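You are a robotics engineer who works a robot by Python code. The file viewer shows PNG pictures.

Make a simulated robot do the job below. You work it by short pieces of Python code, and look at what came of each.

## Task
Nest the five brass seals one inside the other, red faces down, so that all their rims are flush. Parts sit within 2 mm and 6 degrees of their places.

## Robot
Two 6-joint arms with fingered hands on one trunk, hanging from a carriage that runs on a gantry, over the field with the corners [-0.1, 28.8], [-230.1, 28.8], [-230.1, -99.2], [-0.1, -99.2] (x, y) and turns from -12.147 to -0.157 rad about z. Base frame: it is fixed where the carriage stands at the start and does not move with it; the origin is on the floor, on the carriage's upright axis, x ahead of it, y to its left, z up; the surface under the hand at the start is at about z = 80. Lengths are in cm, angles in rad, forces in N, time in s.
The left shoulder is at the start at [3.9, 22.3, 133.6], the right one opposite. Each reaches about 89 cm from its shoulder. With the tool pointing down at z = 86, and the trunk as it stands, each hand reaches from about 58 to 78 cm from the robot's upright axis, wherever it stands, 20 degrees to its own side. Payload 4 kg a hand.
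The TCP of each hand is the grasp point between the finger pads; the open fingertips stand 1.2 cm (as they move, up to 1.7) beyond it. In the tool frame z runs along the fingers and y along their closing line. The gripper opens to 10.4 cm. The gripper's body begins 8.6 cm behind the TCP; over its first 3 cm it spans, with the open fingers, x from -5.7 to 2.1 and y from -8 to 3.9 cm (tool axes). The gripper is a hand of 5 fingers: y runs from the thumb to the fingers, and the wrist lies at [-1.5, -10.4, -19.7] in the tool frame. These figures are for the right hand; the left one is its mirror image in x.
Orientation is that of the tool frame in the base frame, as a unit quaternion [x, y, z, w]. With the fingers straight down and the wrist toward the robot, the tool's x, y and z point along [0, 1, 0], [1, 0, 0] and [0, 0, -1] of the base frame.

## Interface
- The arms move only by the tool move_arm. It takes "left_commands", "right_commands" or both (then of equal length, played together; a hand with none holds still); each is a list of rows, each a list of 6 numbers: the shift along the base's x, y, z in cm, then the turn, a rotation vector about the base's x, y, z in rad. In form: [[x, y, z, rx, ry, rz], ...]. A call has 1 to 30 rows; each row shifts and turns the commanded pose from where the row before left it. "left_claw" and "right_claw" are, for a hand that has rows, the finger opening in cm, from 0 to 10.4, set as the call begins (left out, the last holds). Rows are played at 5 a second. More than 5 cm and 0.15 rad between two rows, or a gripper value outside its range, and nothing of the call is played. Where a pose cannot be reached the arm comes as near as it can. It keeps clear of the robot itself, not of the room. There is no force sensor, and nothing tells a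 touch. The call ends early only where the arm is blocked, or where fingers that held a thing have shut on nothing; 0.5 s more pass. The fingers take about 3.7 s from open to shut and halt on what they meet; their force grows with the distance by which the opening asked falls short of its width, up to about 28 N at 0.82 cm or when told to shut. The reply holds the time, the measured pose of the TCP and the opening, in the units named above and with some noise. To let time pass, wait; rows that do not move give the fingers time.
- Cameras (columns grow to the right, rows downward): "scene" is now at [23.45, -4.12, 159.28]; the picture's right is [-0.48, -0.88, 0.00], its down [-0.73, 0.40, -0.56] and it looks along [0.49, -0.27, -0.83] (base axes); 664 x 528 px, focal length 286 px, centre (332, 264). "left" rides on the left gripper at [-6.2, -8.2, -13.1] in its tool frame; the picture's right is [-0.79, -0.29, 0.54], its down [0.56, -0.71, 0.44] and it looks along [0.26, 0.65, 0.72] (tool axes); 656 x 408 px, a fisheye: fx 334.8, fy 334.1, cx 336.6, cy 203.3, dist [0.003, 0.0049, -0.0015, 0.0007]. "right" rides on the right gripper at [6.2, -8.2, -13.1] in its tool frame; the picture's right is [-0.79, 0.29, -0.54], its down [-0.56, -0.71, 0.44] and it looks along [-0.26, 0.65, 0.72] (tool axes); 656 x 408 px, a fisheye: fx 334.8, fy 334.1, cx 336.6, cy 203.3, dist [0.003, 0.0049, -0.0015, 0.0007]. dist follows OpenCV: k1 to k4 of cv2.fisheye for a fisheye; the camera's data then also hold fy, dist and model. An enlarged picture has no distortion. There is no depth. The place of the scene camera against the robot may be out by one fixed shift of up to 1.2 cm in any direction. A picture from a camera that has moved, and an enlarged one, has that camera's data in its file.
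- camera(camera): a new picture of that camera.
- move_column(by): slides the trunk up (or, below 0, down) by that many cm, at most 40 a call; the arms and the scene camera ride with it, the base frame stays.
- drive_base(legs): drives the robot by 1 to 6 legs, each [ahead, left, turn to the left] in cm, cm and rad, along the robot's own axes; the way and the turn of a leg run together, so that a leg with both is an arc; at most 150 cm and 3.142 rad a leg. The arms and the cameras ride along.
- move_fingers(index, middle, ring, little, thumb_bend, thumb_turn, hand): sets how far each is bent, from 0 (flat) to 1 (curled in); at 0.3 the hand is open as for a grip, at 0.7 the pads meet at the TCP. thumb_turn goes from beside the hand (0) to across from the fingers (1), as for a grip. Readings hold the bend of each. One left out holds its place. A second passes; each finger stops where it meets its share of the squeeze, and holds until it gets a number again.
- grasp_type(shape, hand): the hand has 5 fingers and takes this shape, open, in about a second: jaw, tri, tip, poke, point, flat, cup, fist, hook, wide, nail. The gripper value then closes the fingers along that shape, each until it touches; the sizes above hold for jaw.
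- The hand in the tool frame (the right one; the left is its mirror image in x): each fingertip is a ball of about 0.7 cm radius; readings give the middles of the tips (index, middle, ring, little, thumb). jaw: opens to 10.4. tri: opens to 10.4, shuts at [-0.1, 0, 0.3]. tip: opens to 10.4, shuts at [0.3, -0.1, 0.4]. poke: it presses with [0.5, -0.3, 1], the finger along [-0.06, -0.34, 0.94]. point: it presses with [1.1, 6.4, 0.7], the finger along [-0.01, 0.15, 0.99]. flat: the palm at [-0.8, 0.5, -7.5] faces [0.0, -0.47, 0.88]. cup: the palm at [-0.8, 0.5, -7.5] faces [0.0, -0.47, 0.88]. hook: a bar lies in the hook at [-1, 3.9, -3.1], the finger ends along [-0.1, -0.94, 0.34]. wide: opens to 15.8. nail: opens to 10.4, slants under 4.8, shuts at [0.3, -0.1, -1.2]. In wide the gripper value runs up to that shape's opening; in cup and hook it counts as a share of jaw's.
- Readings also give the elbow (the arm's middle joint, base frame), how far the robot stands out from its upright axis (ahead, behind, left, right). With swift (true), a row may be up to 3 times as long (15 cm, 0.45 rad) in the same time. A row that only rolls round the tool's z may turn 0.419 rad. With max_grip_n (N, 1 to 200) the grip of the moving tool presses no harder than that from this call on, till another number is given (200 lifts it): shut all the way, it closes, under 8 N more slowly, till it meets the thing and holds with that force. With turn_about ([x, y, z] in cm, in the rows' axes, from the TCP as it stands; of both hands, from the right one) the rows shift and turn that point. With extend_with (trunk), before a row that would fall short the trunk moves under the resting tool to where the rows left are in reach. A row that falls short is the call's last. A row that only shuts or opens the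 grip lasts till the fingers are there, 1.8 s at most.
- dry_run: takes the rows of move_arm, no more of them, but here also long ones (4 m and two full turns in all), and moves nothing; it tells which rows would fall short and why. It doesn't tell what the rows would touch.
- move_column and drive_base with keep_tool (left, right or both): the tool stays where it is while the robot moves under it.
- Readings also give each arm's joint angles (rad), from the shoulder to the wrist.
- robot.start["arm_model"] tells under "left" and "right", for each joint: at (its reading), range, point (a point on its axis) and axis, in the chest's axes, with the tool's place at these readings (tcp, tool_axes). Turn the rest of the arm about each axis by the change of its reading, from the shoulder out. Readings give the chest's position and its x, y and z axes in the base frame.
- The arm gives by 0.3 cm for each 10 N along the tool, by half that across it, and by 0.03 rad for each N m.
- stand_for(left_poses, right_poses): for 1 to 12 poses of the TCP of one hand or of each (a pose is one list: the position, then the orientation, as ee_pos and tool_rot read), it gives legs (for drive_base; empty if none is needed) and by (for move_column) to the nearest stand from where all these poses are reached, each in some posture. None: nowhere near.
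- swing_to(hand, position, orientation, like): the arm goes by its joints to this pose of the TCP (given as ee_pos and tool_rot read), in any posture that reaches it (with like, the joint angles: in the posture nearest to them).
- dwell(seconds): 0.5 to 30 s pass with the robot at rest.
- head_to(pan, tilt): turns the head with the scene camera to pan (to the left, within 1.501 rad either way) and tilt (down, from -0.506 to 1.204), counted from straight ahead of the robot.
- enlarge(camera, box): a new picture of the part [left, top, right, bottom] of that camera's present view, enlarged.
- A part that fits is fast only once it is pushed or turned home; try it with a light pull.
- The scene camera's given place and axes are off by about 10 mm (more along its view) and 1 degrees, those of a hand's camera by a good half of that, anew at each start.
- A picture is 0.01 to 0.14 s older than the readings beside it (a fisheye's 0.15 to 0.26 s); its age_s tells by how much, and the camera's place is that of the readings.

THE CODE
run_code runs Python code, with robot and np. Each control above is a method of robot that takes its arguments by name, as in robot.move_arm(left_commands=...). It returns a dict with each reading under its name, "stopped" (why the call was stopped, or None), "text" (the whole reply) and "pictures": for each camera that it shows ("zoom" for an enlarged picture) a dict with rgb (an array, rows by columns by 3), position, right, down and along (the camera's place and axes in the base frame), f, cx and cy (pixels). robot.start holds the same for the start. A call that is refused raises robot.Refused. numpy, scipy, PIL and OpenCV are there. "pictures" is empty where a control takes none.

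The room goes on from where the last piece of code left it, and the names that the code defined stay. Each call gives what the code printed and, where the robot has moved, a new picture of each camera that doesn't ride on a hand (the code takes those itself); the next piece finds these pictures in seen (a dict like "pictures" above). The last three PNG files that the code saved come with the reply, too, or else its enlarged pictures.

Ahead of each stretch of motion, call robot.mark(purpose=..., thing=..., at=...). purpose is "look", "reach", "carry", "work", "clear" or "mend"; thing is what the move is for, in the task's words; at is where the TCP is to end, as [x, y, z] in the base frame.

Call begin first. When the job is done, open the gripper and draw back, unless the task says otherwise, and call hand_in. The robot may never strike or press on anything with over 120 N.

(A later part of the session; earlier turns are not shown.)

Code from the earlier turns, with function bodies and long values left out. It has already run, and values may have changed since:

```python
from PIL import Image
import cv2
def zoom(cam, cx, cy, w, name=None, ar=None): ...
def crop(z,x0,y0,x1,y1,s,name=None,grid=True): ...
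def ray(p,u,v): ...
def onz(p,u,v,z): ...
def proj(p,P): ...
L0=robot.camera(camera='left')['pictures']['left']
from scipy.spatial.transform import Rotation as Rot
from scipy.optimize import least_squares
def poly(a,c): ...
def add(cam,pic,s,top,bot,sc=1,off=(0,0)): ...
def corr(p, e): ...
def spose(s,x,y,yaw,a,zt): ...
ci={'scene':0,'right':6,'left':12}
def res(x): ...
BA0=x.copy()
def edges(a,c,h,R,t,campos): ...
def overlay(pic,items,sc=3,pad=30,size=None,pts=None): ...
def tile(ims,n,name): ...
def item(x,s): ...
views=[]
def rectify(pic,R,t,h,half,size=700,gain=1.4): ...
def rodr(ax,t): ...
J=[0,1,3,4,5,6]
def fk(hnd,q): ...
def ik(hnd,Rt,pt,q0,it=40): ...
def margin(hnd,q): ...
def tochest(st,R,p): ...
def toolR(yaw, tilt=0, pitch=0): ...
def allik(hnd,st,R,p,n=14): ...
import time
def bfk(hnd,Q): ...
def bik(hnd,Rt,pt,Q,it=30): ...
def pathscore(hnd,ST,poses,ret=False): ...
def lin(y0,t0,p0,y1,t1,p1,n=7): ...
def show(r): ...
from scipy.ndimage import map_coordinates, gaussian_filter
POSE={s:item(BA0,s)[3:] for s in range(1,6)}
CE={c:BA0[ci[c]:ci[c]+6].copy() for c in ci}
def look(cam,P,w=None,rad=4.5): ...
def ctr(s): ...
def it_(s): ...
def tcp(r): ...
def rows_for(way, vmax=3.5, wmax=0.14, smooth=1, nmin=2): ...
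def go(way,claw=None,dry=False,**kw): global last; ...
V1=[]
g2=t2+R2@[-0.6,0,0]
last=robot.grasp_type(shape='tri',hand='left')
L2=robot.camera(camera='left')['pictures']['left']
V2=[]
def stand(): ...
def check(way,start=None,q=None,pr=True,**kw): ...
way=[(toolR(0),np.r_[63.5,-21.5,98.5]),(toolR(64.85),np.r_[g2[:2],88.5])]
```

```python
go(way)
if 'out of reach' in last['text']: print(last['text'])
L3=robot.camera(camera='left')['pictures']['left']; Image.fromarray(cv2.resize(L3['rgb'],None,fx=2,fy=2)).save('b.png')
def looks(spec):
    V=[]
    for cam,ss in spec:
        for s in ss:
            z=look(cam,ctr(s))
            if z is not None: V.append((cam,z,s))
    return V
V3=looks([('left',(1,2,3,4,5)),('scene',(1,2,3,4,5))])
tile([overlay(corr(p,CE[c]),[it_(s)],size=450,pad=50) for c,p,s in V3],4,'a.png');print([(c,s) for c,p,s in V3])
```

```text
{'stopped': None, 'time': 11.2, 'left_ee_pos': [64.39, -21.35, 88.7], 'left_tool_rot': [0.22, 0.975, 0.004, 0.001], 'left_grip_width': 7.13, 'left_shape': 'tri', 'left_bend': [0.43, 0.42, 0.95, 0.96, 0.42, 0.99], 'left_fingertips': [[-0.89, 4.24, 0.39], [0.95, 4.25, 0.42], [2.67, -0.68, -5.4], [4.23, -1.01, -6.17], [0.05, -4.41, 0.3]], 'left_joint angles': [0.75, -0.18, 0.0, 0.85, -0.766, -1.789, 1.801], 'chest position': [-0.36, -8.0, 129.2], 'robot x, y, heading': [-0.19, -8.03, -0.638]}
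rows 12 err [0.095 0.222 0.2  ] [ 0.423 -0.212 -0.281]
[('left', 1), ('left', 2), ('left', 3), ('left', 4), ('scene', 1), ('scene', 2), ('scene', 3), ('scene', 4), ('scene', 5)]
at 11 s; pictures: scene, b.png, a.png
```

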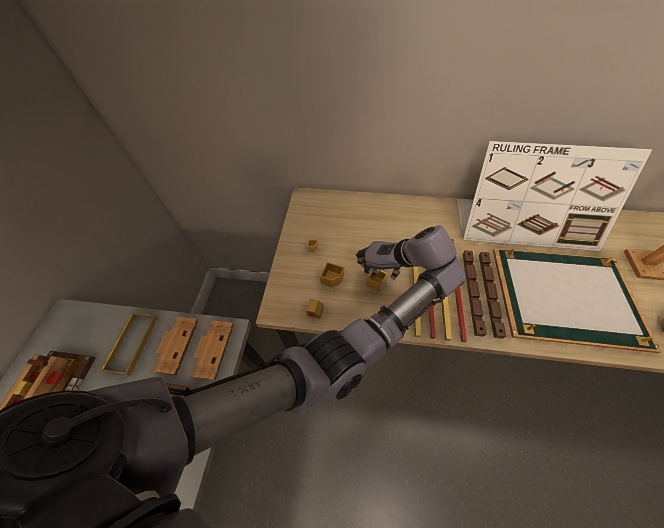

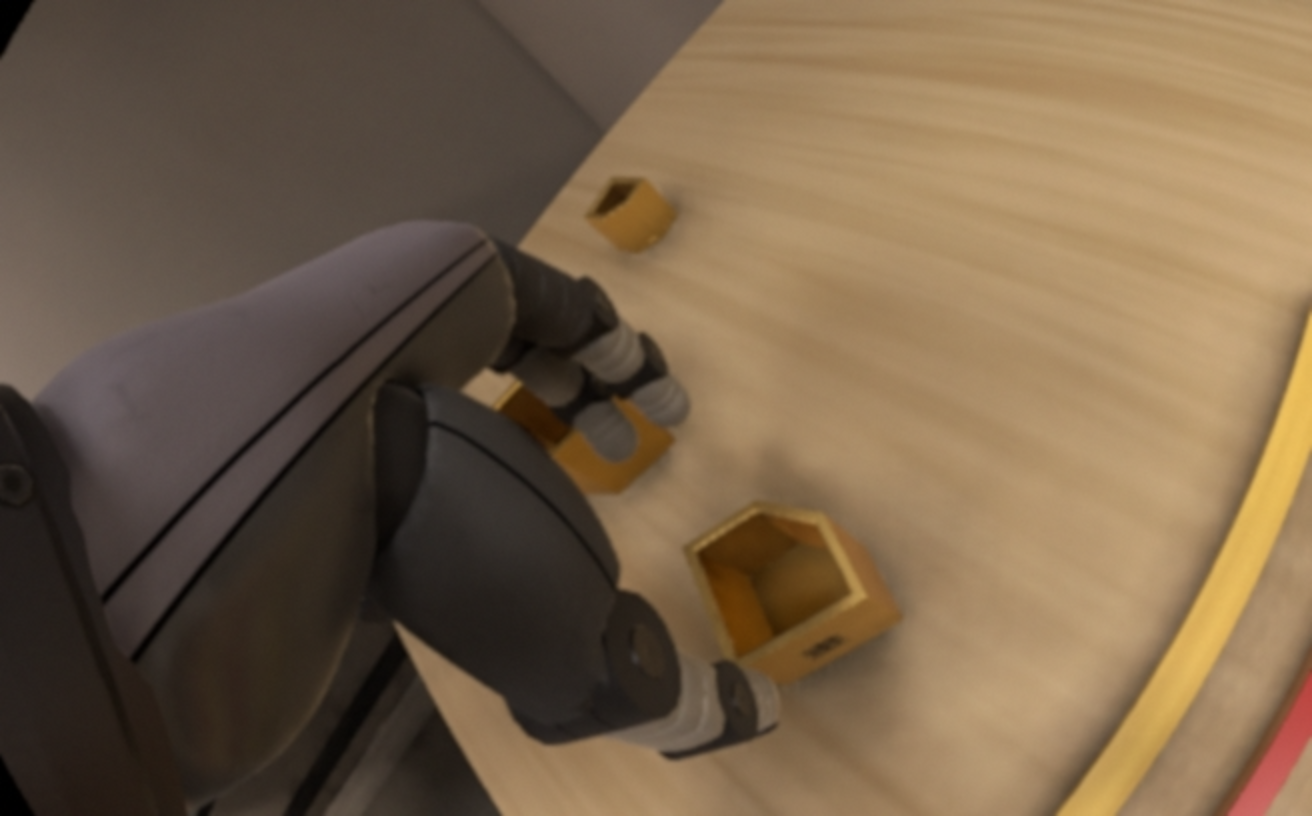

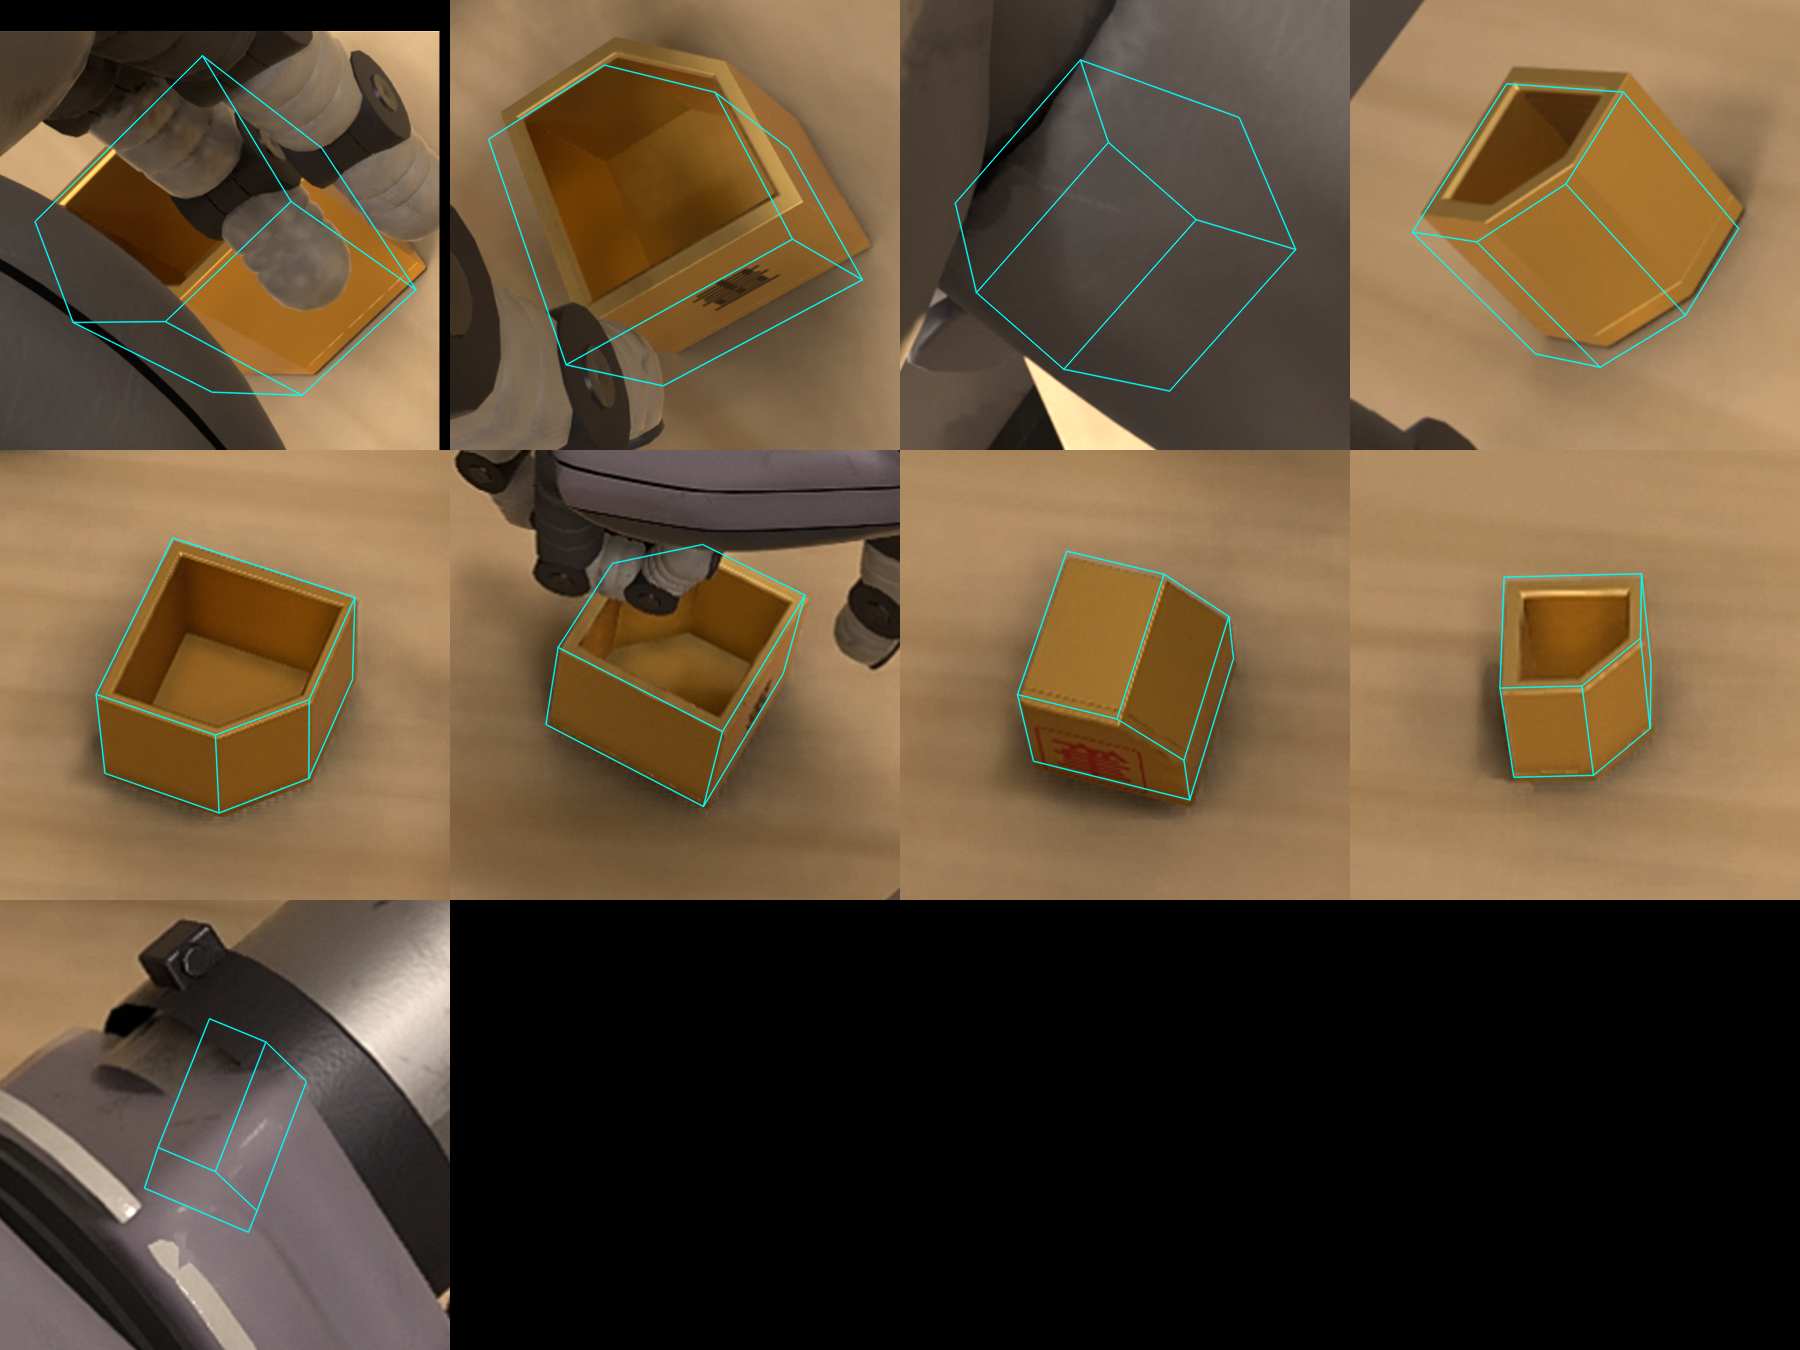

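```python
def prep(pic):
    if '_f' in pic: return
    im=pic['rgb'].astype(float); f=gaussian_filter(np.log(im+12),(1.0,1.0,0))
    sm=gaussian_filter(im,(1.5,1.5,0)); sat=(sm.max(2)-sm.min(2))/(sm.max(2)+1)
    bad=((sat<0.30)|((sm.max(2)<75)&(sat<0.45))).astype(np.uint8)
    bad=cv2.morphologyEx(bad,cv2.MORPH_OPEN,np.ones((7,7),np.uint8))
    pic['_m']=cv2.dilate(bad,np.ones((9,9),np.uint8))==0
    pic['_f']=f; pic['_gx']=np.gradient(f,axis=1); pic['_gy']=np.gradient(f,axis=0)
def hidden(P,cam,occ):
    hid=np.zeros(len(P),bool)
    for a,c,h,R,t in occ:
        o=(P-t)@R; d=(cam-t)@R-o
        N=np.array([[1,0,0],[-1,0,0],[0,1,0],[0,-1,0],[.7071,.7071,0],[0,0,1],[0,0,-1]]); D=np.array([a/2]*4+[(a-c)*.7071,h,0])+np.array([.06]*5+[0,0.06])
        num=D-o@N.T; den=d@N.T; tt=num/np.where(np.abs(den)<1e-9,1e-9,den)
        t0=np.where(den<0,tt,-9).max(1).clip(0.002); t1=np.where(den>0,tt,9).min(1).clip(None,1)
        hid|=t0<t1
    return hid
def samp(pic,uv,n):
    H,W=pic['_m'].shape; u=uv[...,0];v=uv[...,1]
    ok=(u>3)&(u<W-4)&(v>3)&(v<H-4); ok&=pic['_m'][v.round().astype(int).clip(0,H-1),u.round().astype(int).clip(0,W-1)]
    sh=u.shape; uu=u.reshape(-1,sh[-1]).astype(np.float32); vv=v.reshape(-1,sh[-1]).astype(np.float32)
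    g=(cv2.remap(pic['_gx'],uu,vv,cv2.INTER_LINEAR)*n[0]+cv2.remap(pic['_gy'],uu,vv,cv2.INTER_LINEAR)*n[1]).reshape(sh+(3,))
    return g,ok
def esamples(pc,itm,occ=(),N=24):
    a,c,h,R,t=itm; out=[]
    for nm,p,q in edges(a,c,h,R,t,pc['position']):
        L=p+(q-p)*np.linspace(0.08,0.92,N)[:,None]; P=L@R.T+t; uv=proj(pc,P); d=uv[-1]-uv[0]
        if np.linalg.norm(d)<10: continue
        k=~hidden(P,np.array(pc['position']),occ)
        if k.sum()<5: continue
        d/=np.linalg.norm(d); out.append((nm,L[k],uv[k],np.array([d[1],-d[0]])))
    return out
def pxcm(pc,itm):
    P=itm[4]+itm[3][:,2]*itm[2]/2; return pc['f']/((P-pc['position'])@pc['along'])
def coarse(pc,itm,occ=(),rcm=0.7):
    s=pxcm(pc,itm); st=max(1,s*0.025); g=np.arange(-rcm*s,rcm*s+1,st); D=np.stack(np.meshgrid(g,g),-1).reshape(-1,2); tot=np.zeros((len(g),len(g)))
    for nm,L,uv,n in esamples(pc,itm,occ,16):
        G,ok=samp(pc,uv[None]+D[:,None],n); m=np.minimum(np.linalg.norm(G,axis=2),0.08)*ok
        tot+=cv2.dilate(m.mean(1).reshape(len(g),-1),np.ones((3,3),np.uint8))
    return D[gaussian_filter(tot,1).argmax()]
def measure(pc,itm,occ=(),sh=(0,0),rcm=0.09,skip=(),thr=0.012):
    s=pxcm(pc,itm); r=max(2.5,rcm*s); offs=np.arange(-r,r+.01,0.25); out=[]
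    ES=esamples(pc,itm,occ)
    for nm,L,uv,n in ES:
        if nm in skip: continue
        # skip edges of faces seen edge-on
        if any(nm2!=nm and abs(n@n2)>0.97 and np.linalg.norm(uv2-uv[len(uv)//2],axis=1).min()<max(4,0.1*s) for nm2,L2,uv2,n2 in ES): continue
        uv=uv+sh
        G,ok=samp(pc,uv[None]+offs[:,None,None]*n,n); k=ok.all(0)
        if k.sum()<5: continue
        G=G[:,k]; L=L[k]; uv=uv[k]; w=np.linalg.norm(uv-uv[0],axis=1); ln=w[-1]; w/=ln
        I=np.arange(len(offs)); idx=np.round(I[:,None,None]*(1-w)+I[None,:,None]*w).astype(int)
        S=np.linalg.norm(G[idx,np.arange(len(w))].mean(2),axis=2)
        i,j=np.unravel_index(S.argmax(),S.shape)
        if S[i,j]<thr or min(i,j)==0 or max(i,j)==len(offs)-1: continue
        wt=min(1,S[i,j]/0.05)*min(1,np.sqrt(ln/s/2))/max(0.5,0.02*s)
        out.append((nm,L[0],uv[0]+offs[i]*n,n,wt)); out.append((nm,L[-1],uv[-1]+offs[j]*n,n,wt))
    if not out: return None
    return dict(nm=[o[0] for o in out],L=np.array([o[1] for o in out]),uv=np.array([o[2] for o in out]),n=np.array([o[3] for o in out]),w=np.array([o[4] for o in out]))
def eres(pc,itm,m):
    a,c,h,R,t=itm; V=poly(a,c); V3=np.vstack([np.c_[V,np.zeros(5)],np.c_[V,np.full(5,h)]]); U=proj(pc,V3@R.T+t)
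    if 'i' not in m:
        m['i']=np.array([{'t':(5+int(n[1]),5+(int(n[1])+1)%5),'b':(int(n[1]),(int(n[1])+1)%5),'v':(int(n[1]),5+int(n[1]))}[n[0]] for n in m['nm']])
    A=U[m['i'][:,0]]; d=U[m['i'][:,1]]-A; d/=np.linalg.norm(d,axis=1)[:,None]; e=m['uv']-A
    return (d[:,1]*e[:,0]-d[:,0]*e[:,1])*m['w']
ALL=[v for v in views]+V1+V2+[v for v in V3 if (v[0],v[2]) not in (('left',3),('scene',5))]
for c,p,s in ALL: prep(p)
def BA(ALL,x0,iters=3,first=True):
    keys=[]; 
    for c,p,s in ALL:
        k=(c,tuple(np.round(p['position']/0.3)))
        if k not in keys: keys.append(k)
    ki=[keys.index((c,tuple(np.round(p['position']/0.3)))) for c,p,s in ALL]
    x=np.r_[x0[:49],np.zeros(6*len(keys))]
    cam=lambda x,i: corr(ALL[i][1],x[ci[ALL[i][0]]:ci[ALL[i][0]]+6]+x[49+6*ki[i]:55+6*ki[i]])
    sg=np.concatenate([[.08,.08,.08,.002,.002,.002] if k[0]=='scene' else [.04,.04,.04,.0012,.0012,.0012] for k in keys])
    for it in range(iters):
        M=[]
        for i,(c,p,s) in enumerate(ALL):
            pc=cam(x,i); itm=item(x,s); sh=coarse(pc,itm,rcm=0.7 if c=='left' else 0.25) if it==0 and first else (0,0)
            M.append(measure(pc,itm,sh=sh,rcm=0.12 if it==0 else 0.08))
        def f(x):
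            r=[eres(cam(x,i),item(x,ALL[i][2]),m) for i,m in enumerate(M) if m is not None]
            return np.concatenate(r+[x[0:3]/1.0,x[3:6]/0.015,x[6:9]/0.35,x[9:12]/0.007,x[12:15]/0.35,x[15:18]/0.007,[(x[18]-80)/0.5],x[49:]/sg])
        sol=least_squares(f,x,loss='soft_l1',max_nfev=25,x_scale='jac'); x=sol.x; print('rms',np.std(sol.fun),len(sol.fun))
    print(x[:18].reshape(3,6),x[18]);print(x[19:49].reshape(5,6)); print(x[49:].reshape(-1,6)); print(np.sqrt(np.diag(np.linalg.inv(sol.jac.T@sol.jac)))[12:49])
    return x,[cam(x,i) for i in range(len(ALL))],M
t0=time.time(); xb,cams,M=BA(ALL,BA0); print(time.time()-t0)
tile([overlay(pc,[item(xb,v[2])],size=400,pad=20) for pc,v in zip(cams,ALL) if v[0]=='left'],4,'a.png')
```

```text
rms 1.0898500168679024 587
rms 0.8830631932181134 591
rms 0.8836123092407968 595
[[-1.22  -1.316 -1.218 -0.001 -0.027  0.002]
 [-0.509  0.018 -0.48   0.006 -0.004 -0.003]
 [-0.152 -0.102  0.201 -0.013 -0.001  0.005]] 79.7352695861935
[[ 64.576  -8.112   2.883   5.592   2.004   4.548]
 [ 64.886 -21.321  -0.437   4.72    1.741   4.126]
 [ 51.695  -4.265  -0.139   3.863   1.486   3.755]
 [ 75.379  -0.347   3.274   3.001   1.231   3.313]
 [ 51.278 -24.216  -0.312   2.143   0.988   2.929]]
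[[ 0.025  0.068 -0.114 -0.001  0.001 -0.001]
 [-0.004  0.    -0.004  0.    -0.    -0.   ]
 [-0.002 -0.008 -0.009 -0.001 -0.    -0.   ]
 [-0.031 -0.081  0.093  0.001 -0.001  0.001]
 [-0.014  0.014  0.008 -0.    -0.001  0.   ]
 [ 0.034 -0.016  0.014 -0.001  0.    -0.002]
 [-0.014  0.008 -0.01   0.002  0.     0.008]]
[0.164 0.136 0.216 0.002 0.001 0.001 0.295 0.051 0.054 0.002 0.009 0.008 0.013 0.049 0.055 0.002 0.009 0.018 0.02  0.054 0.057 0.003 0.01  0.011 0.011 0.061
 0.061 0.004 0.008 0.015 0.015 0.053 0.057 0.004 0.011 0.01  0.015]
6.53560471534729
at 11 s; pictures: a.png
```

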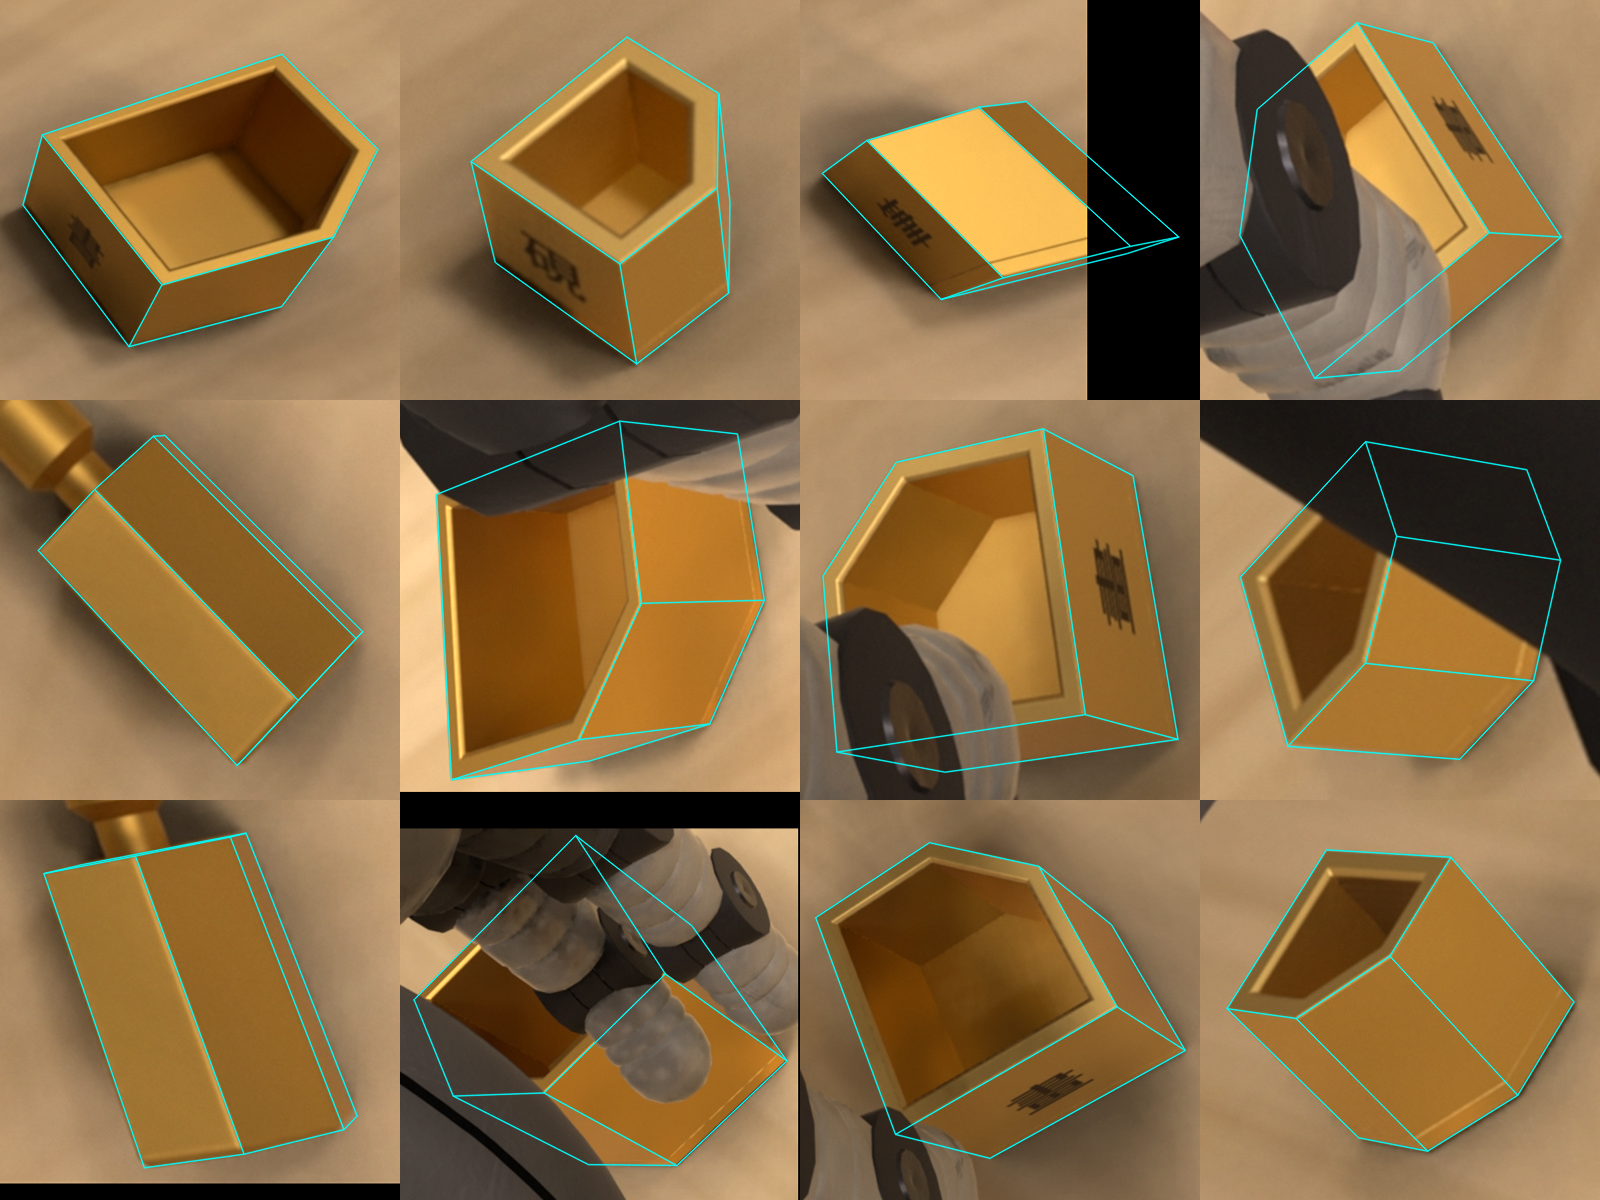

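```python
def adopt(x):
    for s in range(1,6): POSE[s]=item(x,s)[3:]
    for c in ci: CE[c]=x[ci[c]:ci[c]+6].copy()
adopt(xb)
DIM={1:[5.58,2.0,4.53],2:[4.72,1.74,4.13],3:[3.86,1.49,3.73],4:[3.0,1.235,3.33],5:[2.14,0.985,2.93]}
def tips(r): R,p=tcp(r); return np.array(r['left_fingertips'])@R.T+p
def drawtips(pc,r,rad=0.7,gain=1.6,which=(0,1,4)):
    im=np.clip(pc['rgb']*gain,0,255).astype(np.uint8).copy()
    for T in tips(r)[list(which)]:
        d=T-pc['position']; d/=np.linalg.norm(d); u=np.cross(d,[0,0,1]); u/=np.linalg.norm(u); v=np.cross(d,u)
        th=np.linspace(0,6.29,50); q=proj(pc,T+rad*(np.outer(np.cos(th),u)+np.outer(np.sin(th),v)))
        cv2.polylines(im,[np.round(q*16).astype(np.int32)],True,(0,255,255),1,cv2.LINE_AA,4)
    return im
T=tips(last); F3=[look('left',(T[0]+T[1])/2,w=110),look('left',T[4],w=110)]; Fs=look('scene',T[[0,4]].mean(0)); r3=last
ims=[drawtips(corr(f,CE['left']),last) for f in F3]+[drawtips(f,last) for f in F3]
tile(ims,2,'a.png'); Image.fromarray(cv2.resize(drawtips(corr(Fs,CE['scene']+xb[49+18:49+24]),last,which=range(5)),None,fx=2,fy=2,interpolation=cv2.INTER_CUBIC)).save('b.png')
```

```text
at 11 s; pictures: a.png, b.png
```

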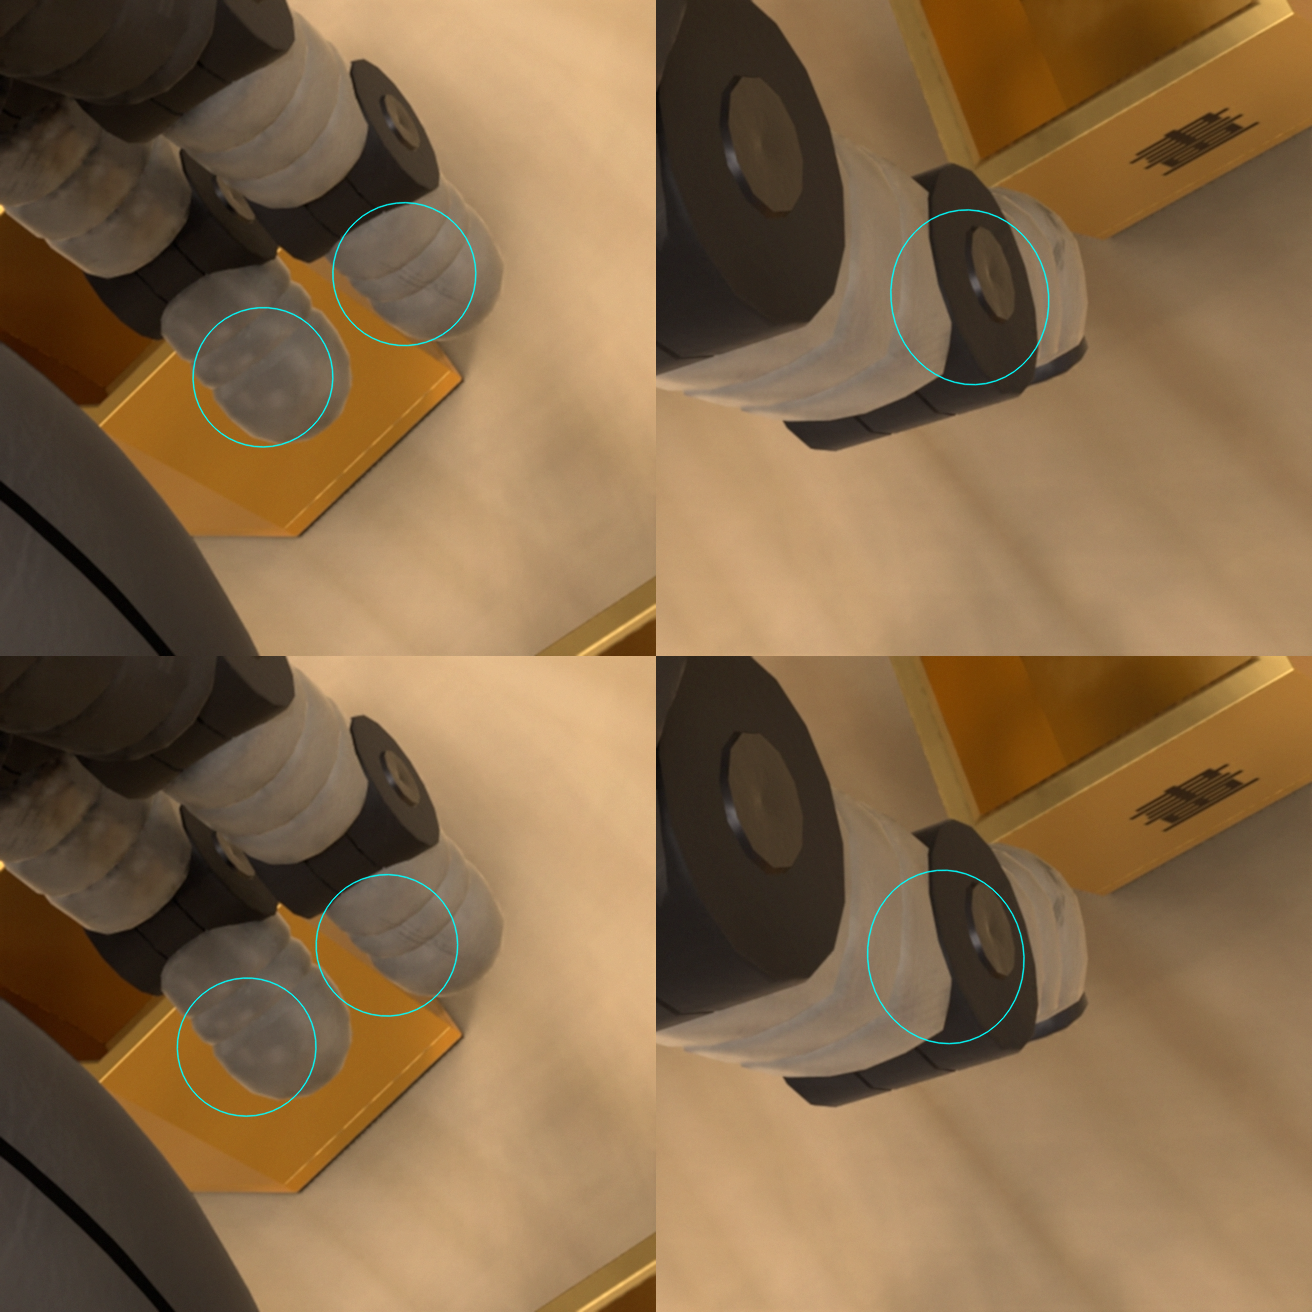

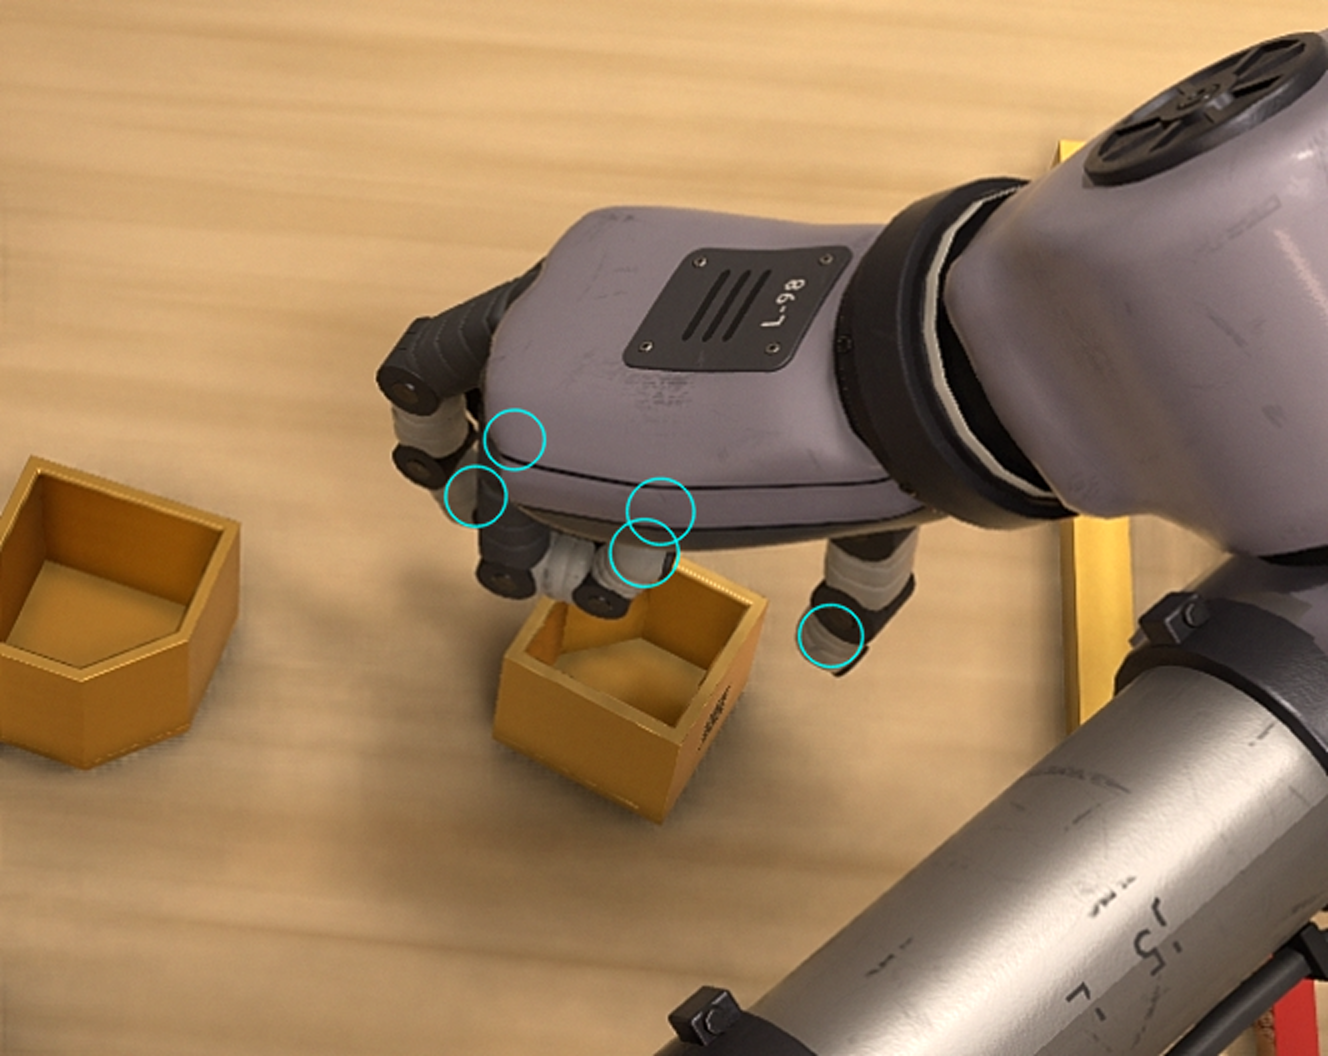

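```python
import inspect
ZSIG=0.04
def BA(ALL,x0,iters=2,new=()):
    keys=[]
    for c,p,s in ALL:
        if not any(k[0]==c and np.linalg.norm(k[1]-p['position'])<0.15 for k in keys): keys.append((c,p['position']))
    ki=[[i for i,k in enumerate(keys) if k[0]==c and np.linalg.norm(k[1]-p['position'])<0.15][0] for c,p,s in ALL]
    x=np.r_[x0[:49],np.zeros(6*len(keys))]
    cam=lambda x,i: corr(ALL[i][1],x[ci[ALL[i][0]]:ci[ALL[i][0]]+6]+x[49+6*ki[i]:55+6*ki[i]])
    sg=np.concatenate([[.08,.08,.08,.002,.002,.002] if k[0]=='scene' else [.05,.05,.05,.002,.002,.002] for k in keys])
    for it in range(iters):
        M=[]
        for i,(c,p,s) in enumerate(ALL):
            prep(p); pc=cam(x,i); itm=item(x,s); occ=p.get('occ',()); sh=coarse(pc,itm,occ,rcm=0.5 if any(p is n[1] for n in new) else 0.2) if it==0 else (0,0)
            M.append(measure(pc,itm,occ,sh=sh,rcm=0.12 if it==0 else 0.08))
        def f(x):
            r=[eres(cam(x,i),item(x,ALL[i][2]),m) for i,m in enumerate(M) if m is not None]
            return np.concatenate(r+[x[0:3]/1.0,x[3:6]/0.015,x[6:9]/0.35,x[9:12]/0.007,x[12:15]/0.35,x[15:18]/0.007,[(x[18]-80)/ZSIG],x[49:]/sg])
        sol=least_squares(f,x,loss='soft_l1',max_nfev=25,x_scale='jac'); x=sol.x; print('rms',np.std(sol.fun),len(sol.fun))
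    print(x[:18].reshape(3,6),x[18]);print(x[19:49].reshape(5,6)); print(x[49:].reshape(-1,6))
    return x,[cam(x,i) for i in range(len(ALL))],M
xb,cams,M=BA(ALL,xb,3); adopt(xb)
tile([drawtips(corr(f,CE['left']),r3) for f in F3],2,'b.png')
R2,t2=POSE[2]; g2=t2+R2@[-0.6,0.06,3.6]; yaw2=np.degrees(np.arctan2(R2[1,1],R2[0,1])); print(g2,yaw2)
```

```text
rms 0.9431851131067666 599
rms 0.8798940994604384 593
rms 0.8661219557656819 597
[[-1.189 -1.461 -1.396 -0.001 -0.027  0.002]
 [-0.354 -0.079 -0.623  0.006 -0.004 -0.003]
 [-0.278 -0.22   0.032 -0.013 -0.002  0.005]] 79.99491366531022
[[ 64.579  -8.119   2.883   5.59    2.004   4.548]
 [ 64.889 -21.321  -0.437   4.718   1.742   4.126]
 [ 51.704  -4.276  -0.138   3.862   1.481   3.752]
 [ 75.378  -0.352   3.274   2.998   1.229   3.312]
 [ 51.289 -24.218  -0.311   2.141   0.987   2.93 ]]
[[ 0.024  0.06  -0.113 -0.001  0.001 -0.001]
 [-0.005 -0.002 -0.006  0.    -0.    -0.   ]
 [-0.001 -0.021 -0.023 -0.001  0.    -0.   ]
 [-0.03  -0.072  0.091  0.001 -0.001  0.001]
 [-0.012  0.021  0.011 -0.    -0.001 -0.   ]
 [ 0.026 -0.023  0.022 -0.001  0.001 -0.002]
 [-0.016  0.018 -0.01   0.003 -0.     0.008]]
[ 64.371 -21.013  83.595] 64.96998577990749
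at 11 s; pictures: b.png
```

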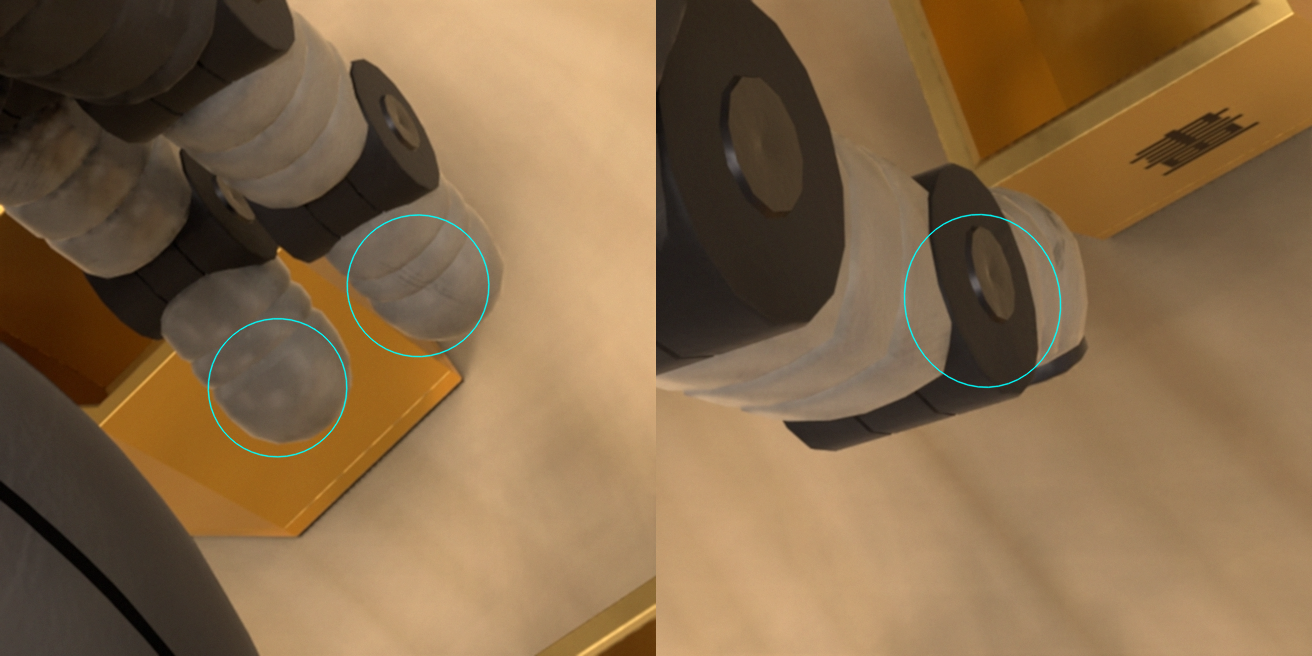

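```python
go([(toolR(yaw2),g2+[0,0,2.5]),(toolR(yaw2),g2)],vmax=1.6,claw=6.6)
V4=looks([('left',(1,2,4)),('scene',(2,))])
tile([overlay(corr(p,CE[c]),[it_(s)],size=600,pad=90,pts=tips(last)[[0,1,4]]) for c,p,s in V4],2,'a.png')
```

```text
{'stopped': None, 'time': 12.5, 'left_ee_pos': [64.39, -21.29, 83.4], 'left_tool_rot': [0.218, 0.976, -0.001, 0.0], 'left_grip_width': 6.57, 'left_shape': 'tri', 'left_bend': [0.45, 0.45, 0.95, 0.96, 0.45, 0.99], 'left_fingertips': [[-0.89, 4.05, 0.41], [1.02, 4.0, 0.37], [2.67, -0.68, -5.4], [4.23, -1.01, -6.17], [-0.01, -4.05, 0.38]], 'left_joint angles': [0.747, -0.164, 0.0, 0.696, -0.726, -1.669, 1.904], 'chest position': [-0.37, -8.0, 129.2], 'robot x, y, heading': [-0.19, -8.04, -0.638]}
rows 5 err [ 0.019 -0.277 -0.195] [-0.112  0.025 -0.152]
at 13 s; pictures: scene, a.png
```

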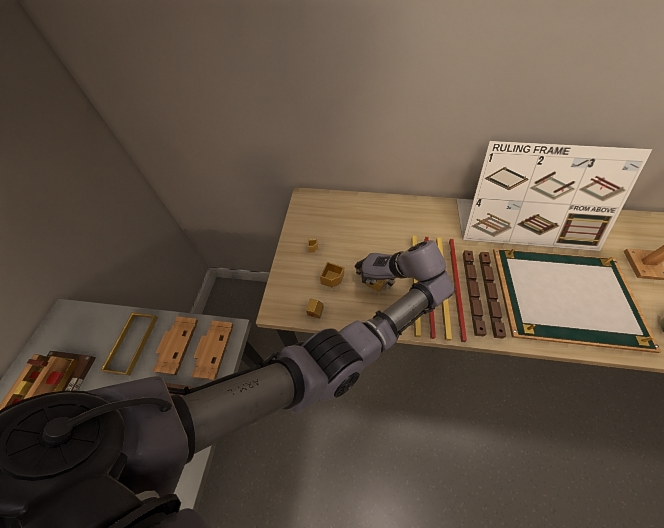

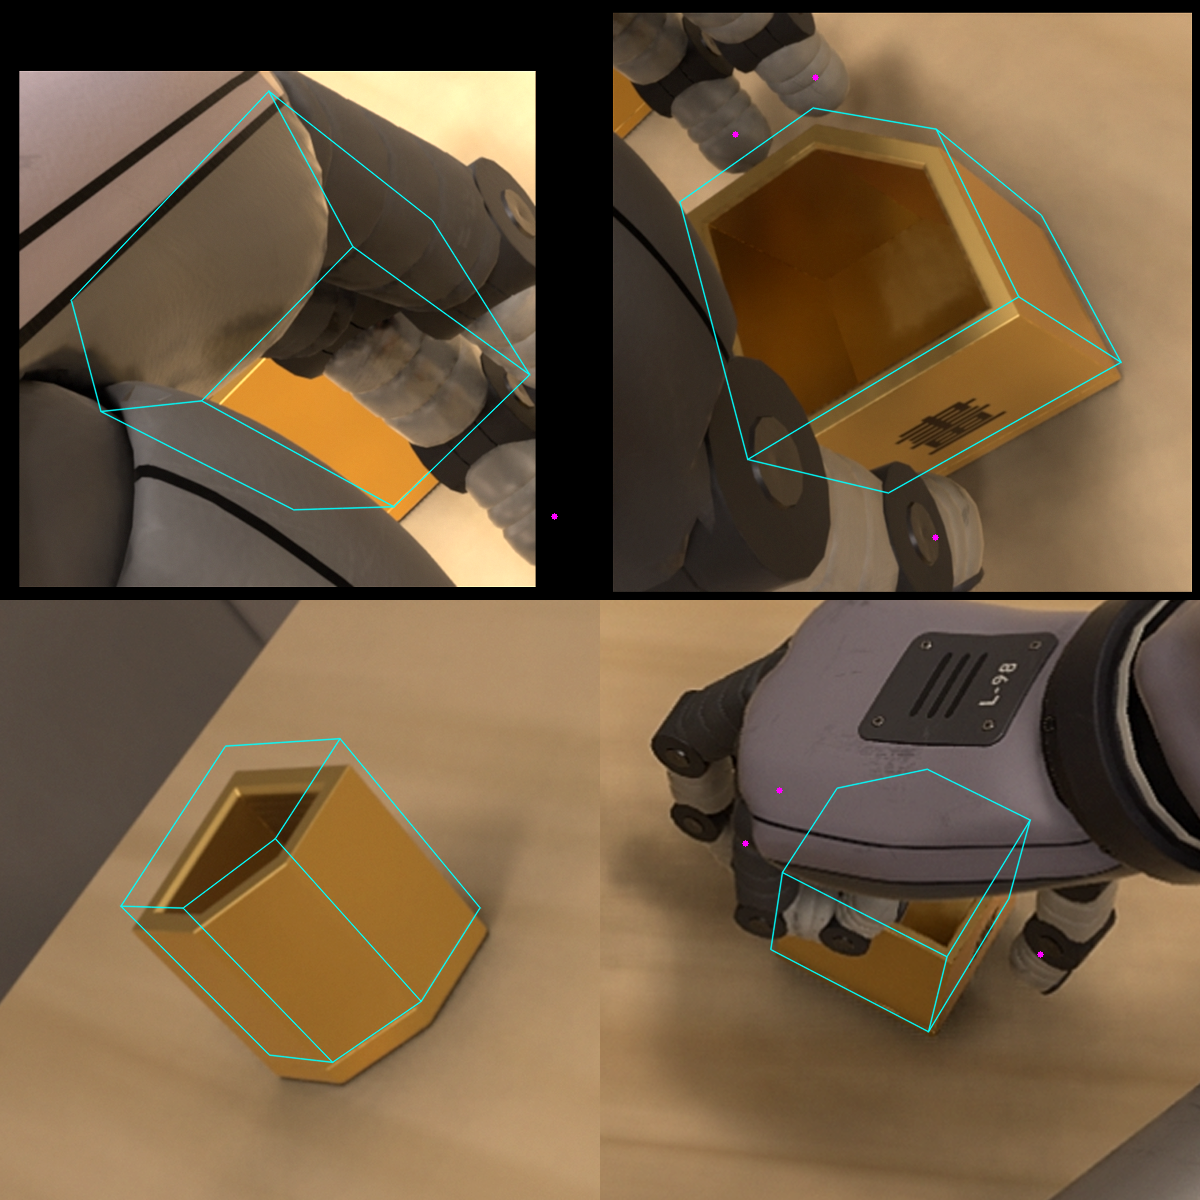

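```python
R,p=tcp(robot.start); CAMP=R.T@(L0['position']-p); CAMR=R.T@np.array([L0['right'],L0['down'],L0['along']]).T; CAMR=Rot.from_matrix(CAMR).as_matrix(); print(CAMP)
def tcp_from(pic):
    R=Rot.from_matrix(np.array([pic['right'],pic['down'],pic['along']]).T@CAMR.T).as_matrix(); return R,pic['position']-R@CAMP
def rv(R,R0): return np.degrees(Rot.from_matrix(R@R0.T).as_rotvec())
for pic in [L3]+[v[1] for v in V3 if v[0]=='left']+F3+[v[1] for v in V4 if v[0]=='left']+[robot.camera(camera='left')['pictures']['left']]:
    R,p=tcp_from(pic); print(p,rv(R,toolR(64.85)),pic['age_s'])
V4b=looks([('left',(2,4))])
ALL2=ALL+V4b
xb2,cams,M=BA(ALL2,xb,3,new=V4b)
```

```text
[ -6.069  -8.179 -13.07 ]
[ 64.642 -21.585  88.721] [ 0.294 -0.304 -0.459] 0.22
[ 64.642 -21.585  88.721] [ 0.294 -0.304 -0.459] 0.22
[ 64.642 -21.585  88.721] [ 0.294 -0.304 -0.459] 0.22
[ 64.642 -21.585  88.721] [ 0.294 -0.304 -0.459] 0.22
[ 64.642 -21.585  88.721] [ 0.294 -0.304 -0.459] 0.22
[ 64.642 -21.585  88.721] [ 0.294 -0.304 -0.459] 0.22
[ 64.642 -21.585  88.721] [ 0.294 -0.304 -0.459] 0.22
[ 64.432 -21.322  83.333] [-0.324  0.262  0.004] 0.21
[ 64.432 -21.322  83.333] [-0.324  0.262  0.004] 0.21
[ 64.432 -21.322  83.333] [-0.324  0.262  0.004] 0.21
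[ 64.432 -21.322  83.333] [-0.324  0.262  0.004] 0.21
rms 0.9984215387471133 647
rms 0.8760117818601191 641
rms 0.8669721108755745 641
[[-1.192 -1.499 -1.609 -0.001 -0.026  0.003]
 [-0.255 -0.033 -0.738  0.006 -0.004 -0.003]
 [-0.211 -0.274 -0.089 -0.012 -0.003  0.005]] 79.99387232198394
[[ 64.554  -8.183   2.882   5.601   2.009   4.56 ]
 [ 64.861 -21.416  -0.437   4.727   1.736   4.13 ]
 [ 51.651  -4.32   -0.139   3.871   1.489   3.769]
 [ 75.371  -0.418   3.273   3.      1.234   3.341]
 [ 51.226 -24.312  -0.312   2.145   0.989   2.937]]
[[ 0.029  0.055 -0.102 -0.001  0.001 -0.001]
 [-0.004 -0.001 -0.007  0.    -0.    -0.   ]
 [ 0.002  0.002  0.003 -0.002 -0.     0.001]
 [-0.035 -0.066  0.083  0.001 -0.001  0.001]
 [-0.006  0.016  0.012 -0.    -0.     0.   ]
 [ 0.028 -0.026  0.019 -0.002  0.002 -0.002]
 [-0.031  0.117 -0.008  0.001  0.     0.009]
 [ 0.003 -0.094 -0.03   0.002 -0.003 -0.002]]
at 13 s; pictures: 107_zoom.png, 109_zoom.png
```

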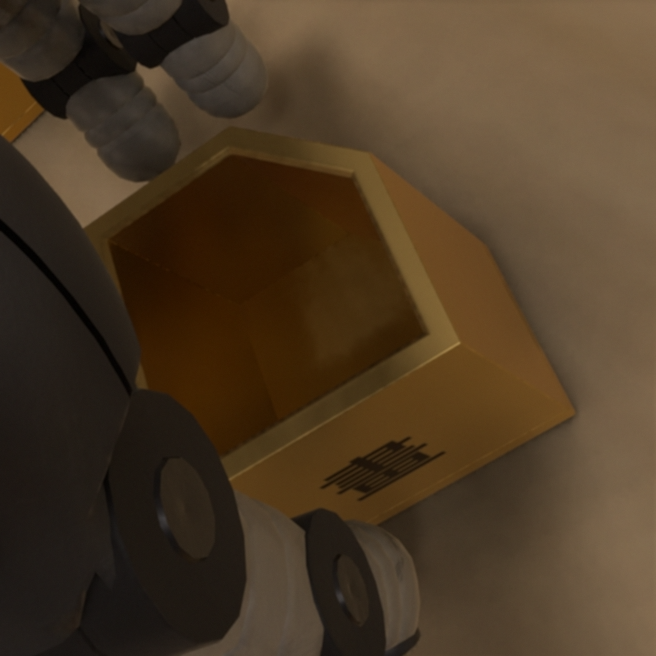

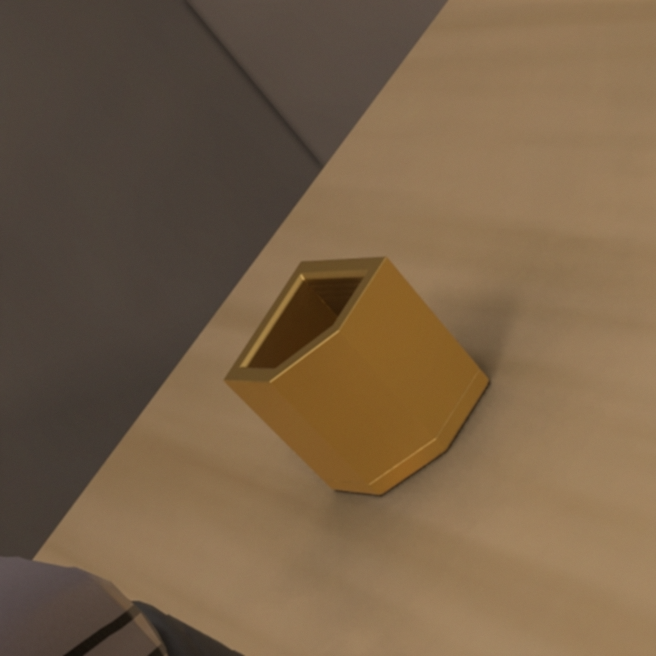

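```python
last=robot.move_arm(left_commands=[[0,0.12,0.05,0,0,0]]+[[0]*6]*6,left_claw=0,max_grip_n=15); show(last)
V5=looks([('left',(2,4)),('scene',(2,))])
tile([overlay(corr(p,CE[c]),[it_(s)],size=600,pad=90,pts=tips(last)[[0,1,4]]) for c,p,s in V5],3,'a.png')
print(tcp_from(V5[0][1]))
```

```text
{'stopped': None, 'time': 14.4, 'left_ee_pos': [64.42, -21.17, 83.34], 'left_tool_rot': [0.218, 0.976, -0.002, -0.001], 'left_grip_width': 4.13, 'left_shape': 'tri', 'left_bend': [0.55, 0.55, 0.99, 0.99, 0.55, 1.0], 'left_fingertips': [[-0.79, 2.62, 0.39], [1.0, 2.59, 0.42], [2.66, -0.69, -6.17], [4.27, -1.01, -6.59], [0.02, -3.13, 0.31]], 'left_joint angles': [0.742, -0.162, 0.0, 0.707, -0.726, -1.669, 1.901], 'chest position': [-0.36, -7.99, 129.2], 'robot x, y, heading': [-0.19, -8.04, -0.638]}
(array([[-0.905,  0.426, -0.003],
       [ 0.426,  0.905, -0.006],
       [ 0.   , -0.007, -1.   ]]), array([ 64.473, -21.176,  83.445]))
at 14 s; pictures: scene, a.png
```

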